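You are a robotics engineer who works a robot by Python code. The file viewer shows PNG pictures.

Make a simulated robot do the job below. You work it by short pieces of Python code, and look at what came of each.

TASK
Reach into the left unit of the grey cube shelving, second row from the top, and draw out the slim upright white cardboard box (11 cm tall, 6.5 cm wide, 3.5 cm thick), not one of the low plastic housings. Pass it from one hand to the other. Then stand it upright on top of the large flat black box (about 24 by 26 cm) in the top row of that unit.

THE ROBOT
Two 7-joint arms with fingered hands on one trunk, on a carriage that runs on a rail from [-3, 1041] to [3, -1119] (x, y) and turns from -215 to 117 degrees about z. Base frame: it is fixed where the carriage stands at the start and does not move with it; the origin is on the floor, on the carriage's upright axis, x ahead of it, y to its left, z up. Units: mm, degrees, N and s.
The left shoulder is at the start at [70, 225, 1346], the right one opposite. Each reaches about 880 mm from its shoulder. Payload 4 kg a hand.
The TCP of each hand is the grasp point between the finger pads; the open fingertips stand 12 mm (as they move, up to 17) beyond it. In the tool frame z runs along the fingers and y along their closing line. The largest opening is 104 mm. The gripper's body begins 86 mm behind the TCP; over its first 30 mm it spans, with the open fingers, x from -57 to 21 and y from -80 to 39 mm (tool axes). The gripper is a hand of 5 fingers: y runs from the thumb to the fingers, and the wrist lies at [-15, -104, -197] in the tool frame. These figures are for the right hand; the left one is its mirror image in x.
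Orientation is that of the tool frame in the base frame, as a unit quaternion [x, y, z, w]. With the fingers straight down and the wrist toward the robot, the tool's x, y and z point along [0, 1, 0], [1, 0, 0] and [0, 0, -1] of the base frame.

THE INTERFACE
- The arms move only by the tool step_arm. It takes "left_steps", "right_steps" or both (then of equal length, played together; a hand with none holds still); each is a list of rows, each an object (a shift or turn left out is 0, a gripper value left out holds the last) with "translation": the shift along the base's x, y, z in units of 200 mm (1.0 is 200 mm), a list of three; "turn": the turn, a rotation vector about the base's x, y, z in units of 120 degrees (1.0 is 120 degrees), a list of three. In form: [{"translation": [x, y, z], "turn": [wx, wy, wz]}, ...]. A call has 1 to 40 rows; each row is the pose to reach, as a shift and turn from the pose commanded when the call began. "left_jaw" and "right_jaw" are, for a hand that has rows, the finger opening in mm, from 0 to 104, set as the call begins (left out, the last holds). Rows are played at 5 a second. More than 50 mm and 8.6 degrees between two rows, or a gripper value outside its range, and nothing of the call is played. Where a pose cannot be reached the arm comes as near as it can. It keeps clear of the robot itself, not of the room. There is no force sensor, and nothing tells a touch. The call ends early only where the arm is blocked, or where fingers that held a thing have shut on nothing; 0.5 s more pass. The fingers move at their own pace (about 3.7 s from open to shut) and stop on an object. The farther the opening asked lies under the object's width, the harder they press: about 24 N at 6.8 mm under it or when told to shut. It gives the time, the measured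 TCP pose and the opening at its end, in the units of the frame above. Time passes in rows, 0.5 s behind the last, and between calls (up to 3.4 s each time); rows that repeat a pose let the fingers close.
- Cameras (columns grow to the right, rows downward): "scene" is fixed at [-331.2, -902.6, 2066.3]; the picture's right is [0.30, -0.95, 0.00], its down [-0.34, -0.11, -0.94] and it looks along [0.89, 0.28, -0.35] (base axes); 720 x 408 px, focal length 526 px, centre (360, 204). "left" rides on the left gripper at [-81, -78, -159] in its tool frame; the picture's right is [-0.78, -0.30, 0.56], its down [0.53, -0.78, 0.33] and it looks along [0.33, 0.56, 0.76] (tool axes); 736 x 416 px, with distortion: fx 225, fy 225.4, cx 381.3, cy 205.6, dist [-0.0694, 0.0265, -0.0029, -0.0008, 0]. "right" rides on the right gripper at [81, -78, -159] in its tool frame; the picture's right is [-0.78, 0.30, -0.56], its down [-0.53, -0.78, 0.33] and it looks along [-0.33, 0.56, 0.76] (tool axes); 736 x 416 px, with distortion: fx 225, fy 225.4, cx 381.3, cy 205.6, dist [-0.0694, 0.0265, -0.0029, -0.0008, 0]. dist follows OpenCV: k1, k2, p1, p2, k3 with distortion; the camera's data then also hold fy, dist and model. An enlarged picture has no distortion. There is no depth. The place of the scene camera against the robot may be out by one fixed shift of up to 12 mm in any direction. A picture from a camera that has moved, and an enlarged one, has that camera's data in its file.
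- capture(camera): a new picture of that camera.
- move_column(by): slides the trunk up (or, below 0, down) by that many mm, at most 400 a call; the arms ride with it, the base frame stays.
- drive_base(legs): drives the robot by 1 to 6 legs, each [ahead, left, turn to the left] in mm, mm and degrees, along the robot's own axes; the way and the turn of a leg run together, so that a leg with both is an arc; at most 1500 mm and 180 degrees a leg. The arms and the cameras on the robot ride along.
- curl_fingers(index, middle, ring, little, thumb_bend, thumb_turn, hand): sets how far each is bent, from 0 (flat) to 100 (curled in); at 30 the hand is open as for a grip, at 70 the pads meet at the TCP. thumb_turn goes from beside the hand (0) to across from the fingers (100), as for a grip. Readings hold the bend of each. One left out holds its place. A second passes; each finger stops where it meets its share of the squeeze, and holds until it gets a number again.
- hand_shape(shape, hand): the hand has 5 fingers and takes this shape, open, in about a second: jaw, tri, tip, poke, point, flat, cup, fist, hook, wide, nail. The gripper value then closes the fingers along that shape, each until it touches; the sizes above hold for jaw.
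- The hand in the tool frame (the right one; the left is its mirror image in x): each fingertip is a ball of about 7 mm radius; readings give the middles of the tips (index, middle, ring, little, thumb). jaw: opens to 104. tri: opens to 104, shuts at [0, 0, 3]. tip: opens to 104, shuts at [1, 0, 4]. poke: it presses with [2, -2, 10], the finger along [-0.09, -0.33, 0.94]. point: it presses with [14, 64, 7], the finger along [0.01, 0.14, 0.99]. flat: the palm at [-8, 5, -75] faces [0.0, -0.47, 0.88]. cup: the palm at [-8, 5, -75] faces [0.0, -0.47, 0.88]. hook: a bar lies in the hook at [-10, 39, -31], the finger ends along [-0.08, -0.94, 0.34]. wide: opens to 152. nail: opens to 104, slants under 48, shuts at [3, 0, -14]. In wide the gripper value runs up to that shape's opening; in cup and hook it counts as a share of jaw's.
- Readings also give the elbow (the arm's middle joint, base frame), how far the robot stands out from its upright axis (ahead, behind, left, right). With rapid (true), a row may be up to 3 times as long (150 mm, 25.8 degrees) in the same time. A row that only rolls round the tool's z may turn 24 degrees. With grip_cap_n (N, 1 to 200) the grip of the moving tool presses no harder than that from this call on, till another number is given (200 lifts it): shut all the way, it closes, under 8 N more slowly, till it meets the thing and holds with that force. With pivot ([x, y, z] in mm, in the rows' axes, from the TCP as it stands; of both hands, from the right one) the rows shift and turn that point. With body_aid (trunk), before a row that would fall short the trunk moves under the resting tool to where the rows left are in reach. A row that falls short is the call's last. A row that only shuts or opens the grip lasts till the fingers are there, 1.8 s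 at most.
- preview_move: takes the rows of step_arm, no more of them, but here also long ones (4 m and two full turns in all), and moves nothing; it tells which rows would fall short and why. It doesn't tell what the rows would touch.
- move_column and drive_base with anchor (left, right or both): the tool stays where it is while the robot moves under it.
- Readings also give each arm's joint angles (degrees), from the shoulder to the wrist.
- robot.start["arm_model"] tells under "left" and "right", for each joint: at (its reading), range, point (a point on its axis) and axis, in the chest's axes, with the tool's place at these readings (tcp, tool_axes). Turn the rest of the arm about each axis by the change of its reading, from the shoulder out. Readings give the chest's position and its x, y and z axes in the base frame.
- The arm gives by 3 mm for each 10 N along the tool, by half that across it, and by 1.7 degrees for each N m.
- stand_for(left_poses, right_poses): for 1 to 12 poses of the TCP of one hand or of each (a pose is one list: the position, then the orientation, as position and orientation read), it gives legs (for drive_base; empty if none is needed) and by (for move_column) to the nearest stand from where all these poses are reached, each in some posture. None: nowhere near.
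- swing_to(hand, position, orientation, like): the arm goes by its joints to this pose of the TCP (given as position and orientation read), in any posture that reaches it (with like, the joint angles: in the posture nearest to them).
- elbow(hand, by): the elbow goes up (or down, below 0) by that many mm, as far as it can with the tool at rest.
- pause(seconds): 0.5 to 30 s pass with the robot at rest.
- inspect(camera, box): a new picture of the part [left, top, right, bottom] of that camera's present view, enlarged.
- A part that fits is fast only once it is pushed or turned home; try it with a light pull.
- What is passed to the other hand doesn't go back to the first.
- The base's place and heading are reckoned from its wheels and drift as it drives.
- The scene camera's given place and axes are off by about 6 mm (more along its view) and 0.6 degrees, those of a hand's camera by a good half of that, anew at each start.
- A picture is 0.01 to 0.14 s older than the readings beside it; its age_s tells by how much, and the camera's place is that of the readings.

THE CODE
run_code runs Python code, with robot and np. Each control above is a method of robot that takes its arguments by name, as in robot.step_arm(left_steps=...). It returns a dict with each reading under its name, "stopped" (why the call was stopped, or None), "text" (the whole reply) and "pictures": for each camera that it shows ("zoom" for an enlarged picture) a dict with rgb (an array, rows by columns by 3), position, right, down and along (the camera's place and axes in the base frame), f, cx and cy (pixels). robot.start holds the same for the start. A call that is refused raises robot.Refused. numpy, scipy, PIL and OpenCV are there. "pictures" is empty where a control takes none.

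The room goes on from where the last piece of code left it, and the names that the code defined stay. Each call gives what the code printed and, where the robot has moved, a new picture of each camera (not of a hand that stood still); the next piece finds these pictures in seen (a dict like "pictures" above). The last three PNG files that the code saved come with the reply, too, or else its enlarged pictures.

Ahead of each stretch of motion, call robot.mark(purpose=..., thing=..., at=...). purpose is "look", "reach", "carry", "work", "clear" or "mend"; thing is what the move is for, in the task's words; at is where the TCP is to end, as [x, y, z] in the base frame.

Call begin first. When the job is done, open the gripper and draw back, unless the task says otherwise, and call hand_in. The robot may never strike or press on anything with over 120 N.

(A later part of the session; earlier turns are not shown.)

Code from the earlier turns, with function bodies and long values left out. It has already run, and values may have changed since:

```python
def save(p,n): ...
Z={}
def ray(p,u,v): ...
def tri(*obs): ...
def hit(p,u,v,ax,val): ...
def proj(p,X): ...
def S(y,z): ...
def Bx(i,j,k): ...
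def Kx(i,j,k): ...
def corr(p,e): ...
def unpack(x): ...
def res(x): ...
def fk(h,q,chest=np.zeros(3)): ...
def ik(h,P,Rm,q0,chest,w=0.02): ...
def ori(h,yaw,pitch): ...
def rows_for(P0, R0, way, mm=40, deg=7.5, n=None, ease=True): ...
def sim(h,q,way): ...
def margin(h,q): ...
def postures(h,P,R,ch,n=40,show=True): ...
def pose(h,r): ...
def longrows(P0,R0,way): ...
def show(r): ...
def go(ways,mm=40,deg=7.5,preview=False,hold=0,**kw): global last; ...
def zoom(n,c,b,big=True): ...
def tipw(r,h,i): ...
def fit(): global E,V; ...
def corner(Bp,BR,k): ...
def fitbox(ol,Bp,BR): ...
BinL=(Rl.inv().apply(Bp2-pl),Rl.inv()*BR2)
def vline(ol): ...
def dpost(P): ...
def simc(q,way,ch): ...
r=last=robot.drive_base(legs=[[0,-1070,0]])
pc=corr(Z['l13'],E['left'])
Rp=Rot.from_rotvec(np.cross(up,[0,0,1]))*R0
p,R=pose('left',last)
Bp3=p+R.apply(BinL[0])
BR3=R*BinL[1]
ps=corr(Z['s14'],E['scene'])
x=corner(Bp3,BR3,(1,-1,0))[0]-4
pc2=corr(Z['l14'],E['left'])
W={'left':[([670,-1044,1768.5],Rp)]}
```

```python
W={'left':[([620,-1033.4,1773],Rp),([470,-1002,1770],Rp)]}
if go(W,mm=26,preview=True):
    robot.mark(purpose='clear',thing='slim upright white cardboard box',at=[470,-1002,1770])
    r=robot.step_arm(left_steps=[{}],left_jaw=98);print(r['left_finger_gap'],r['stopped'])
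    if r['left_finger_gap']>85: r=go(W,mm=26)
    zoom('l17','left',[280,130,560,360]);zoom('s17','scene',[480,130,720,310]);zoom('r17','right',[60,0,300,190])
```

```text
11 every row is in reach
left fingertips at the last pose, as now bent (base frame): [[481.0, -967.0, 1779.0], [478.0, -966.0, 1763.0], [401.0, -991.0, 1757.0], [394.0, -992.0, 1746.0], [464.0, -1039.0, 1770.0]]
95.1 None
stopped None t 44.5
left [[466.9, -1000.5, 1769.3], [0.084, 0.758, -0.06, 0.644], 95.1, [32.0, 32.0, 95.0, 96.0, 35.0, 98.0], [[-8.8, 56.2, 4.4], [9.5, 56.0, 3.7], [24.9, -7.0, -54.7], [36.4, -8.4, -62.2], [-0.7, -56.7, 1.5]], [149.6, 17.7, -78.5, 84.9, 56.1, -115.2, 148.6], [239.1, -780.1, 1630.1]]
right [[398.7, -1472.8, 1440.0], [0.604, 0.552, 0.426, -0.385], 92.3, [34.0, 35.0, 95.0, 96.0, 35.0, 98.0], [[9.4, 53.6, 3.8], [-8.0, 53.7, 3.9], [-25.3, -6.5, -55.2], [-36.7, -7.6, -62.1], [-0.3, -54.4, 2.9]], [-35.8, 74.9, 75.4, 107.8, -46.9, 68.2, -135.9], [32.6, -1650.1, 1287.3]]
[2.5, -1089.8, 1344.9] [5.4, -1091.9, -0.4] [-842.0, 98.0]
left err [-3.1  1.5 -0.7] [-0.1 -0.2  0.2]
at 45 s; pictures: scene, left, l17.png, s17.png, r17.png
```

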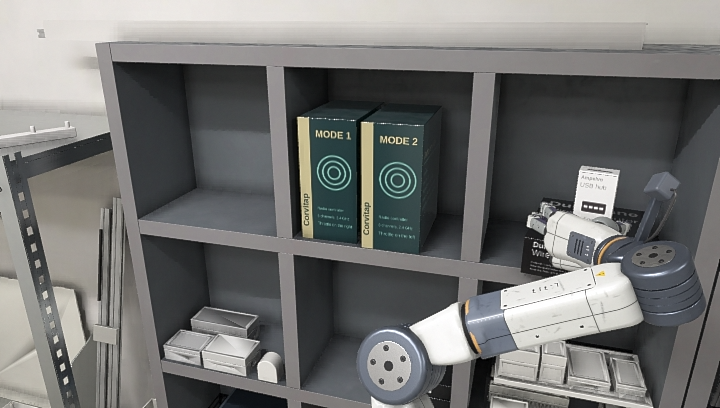

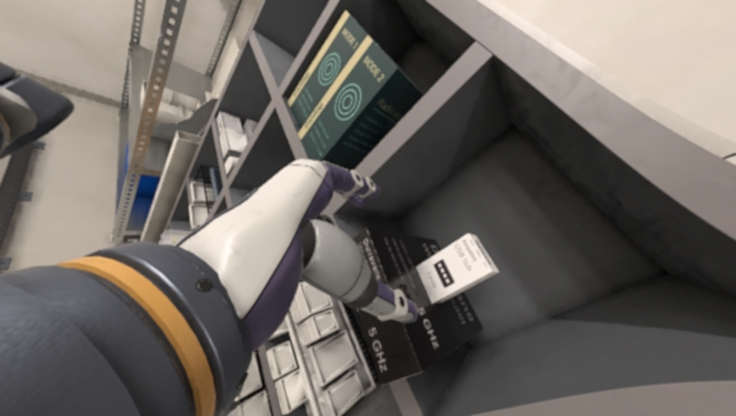

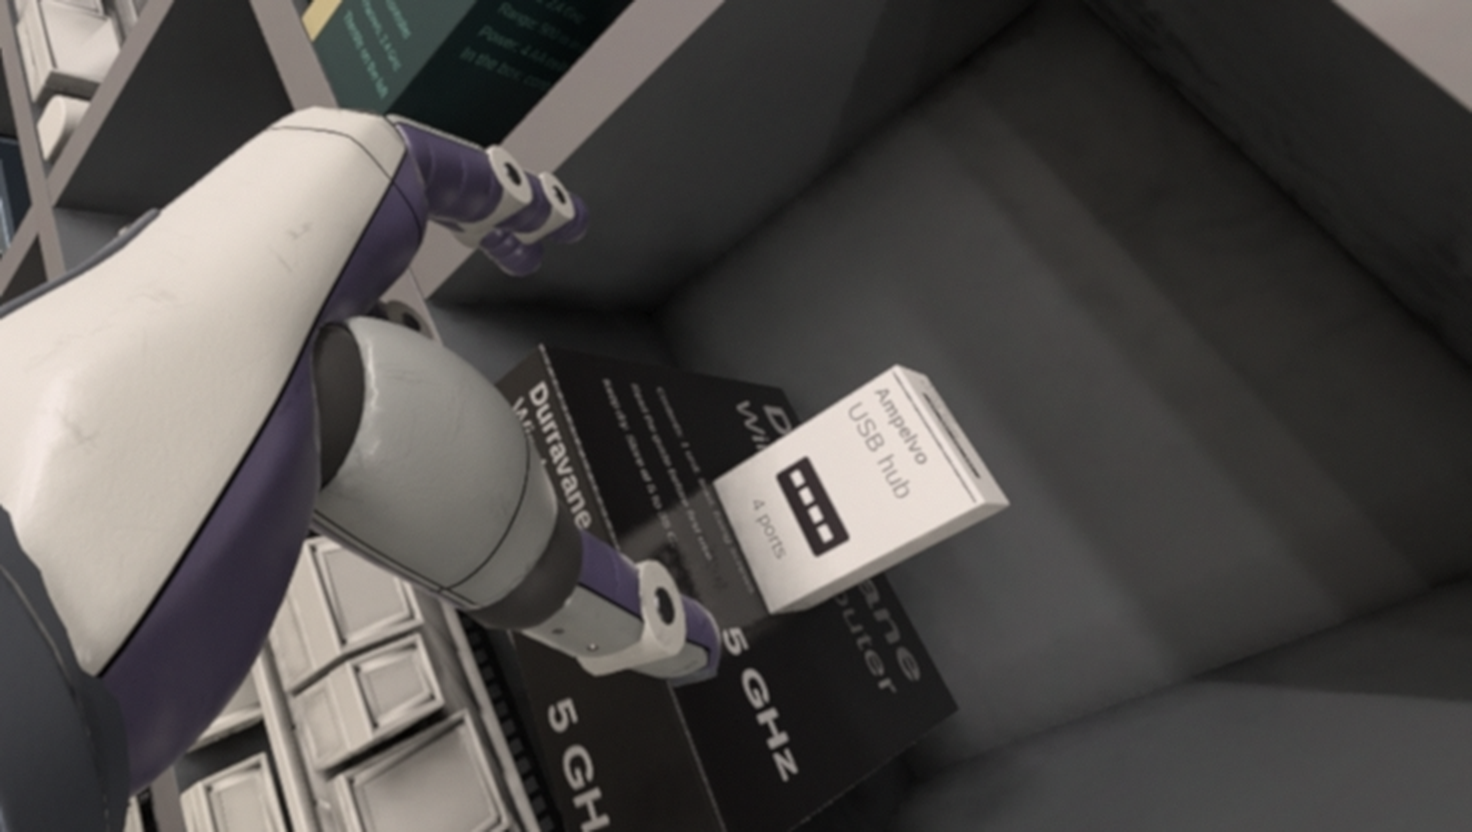

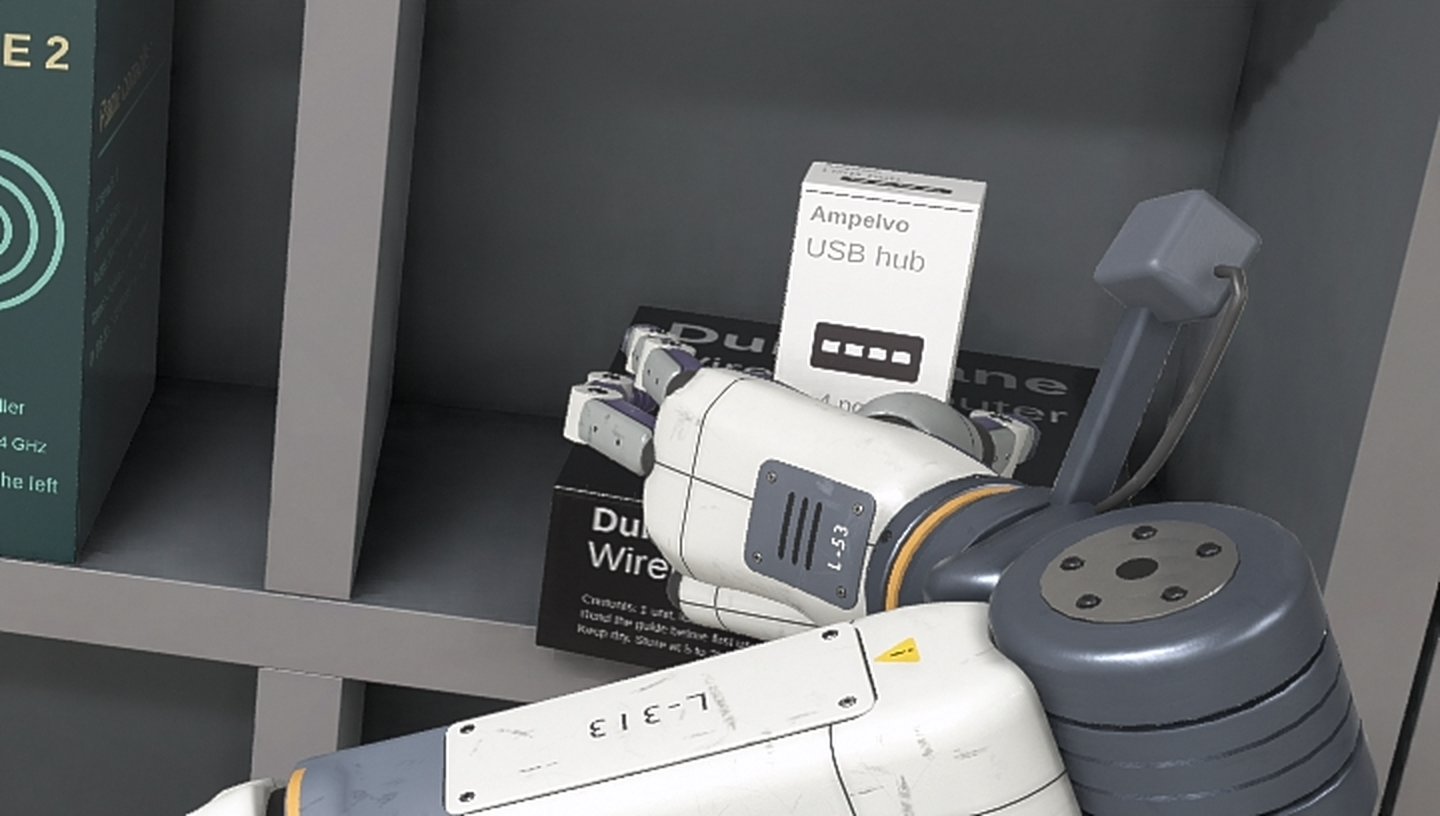

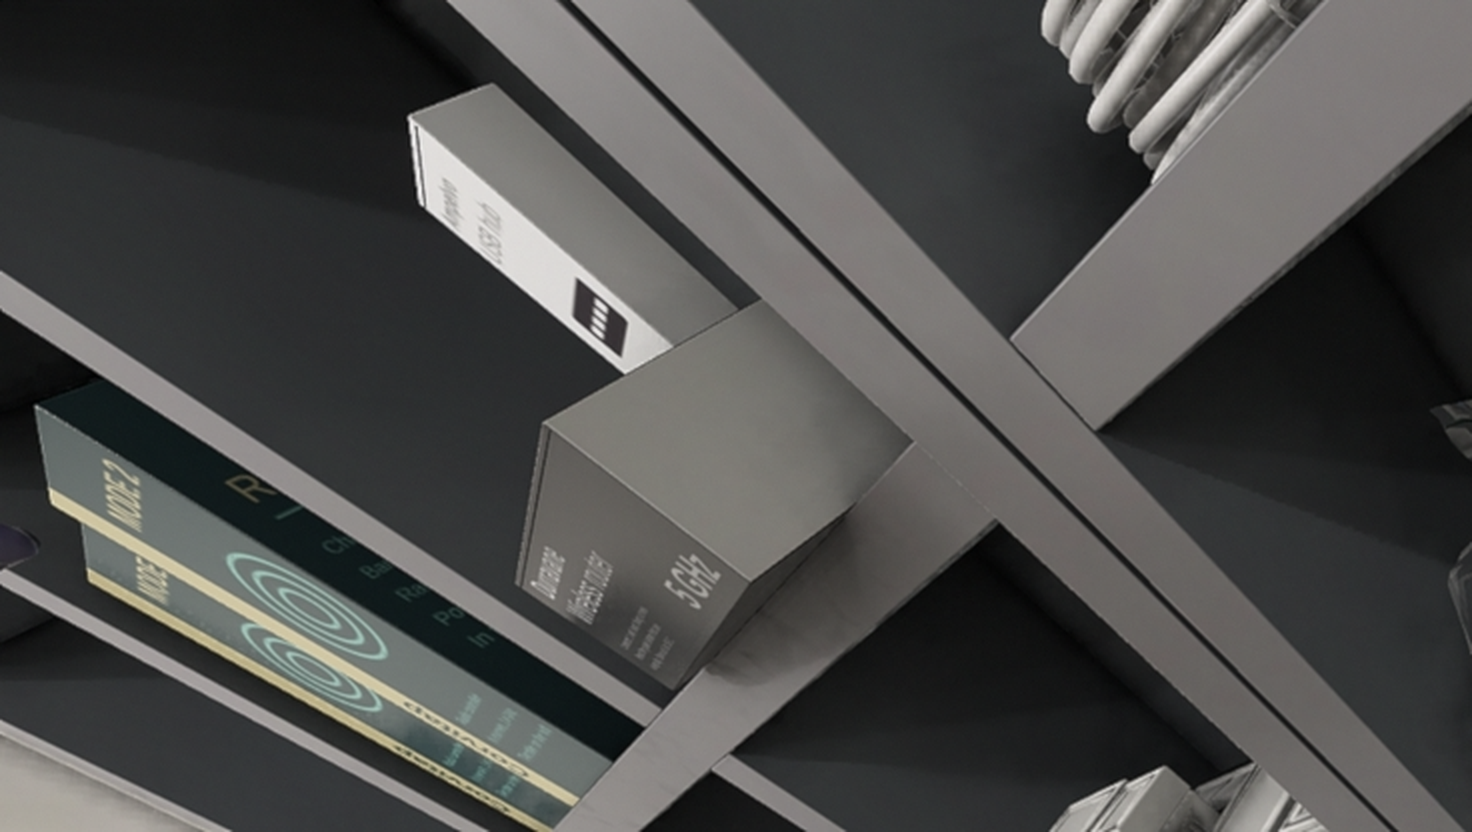

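Request:
hand_in()

```text
Handed in.
```

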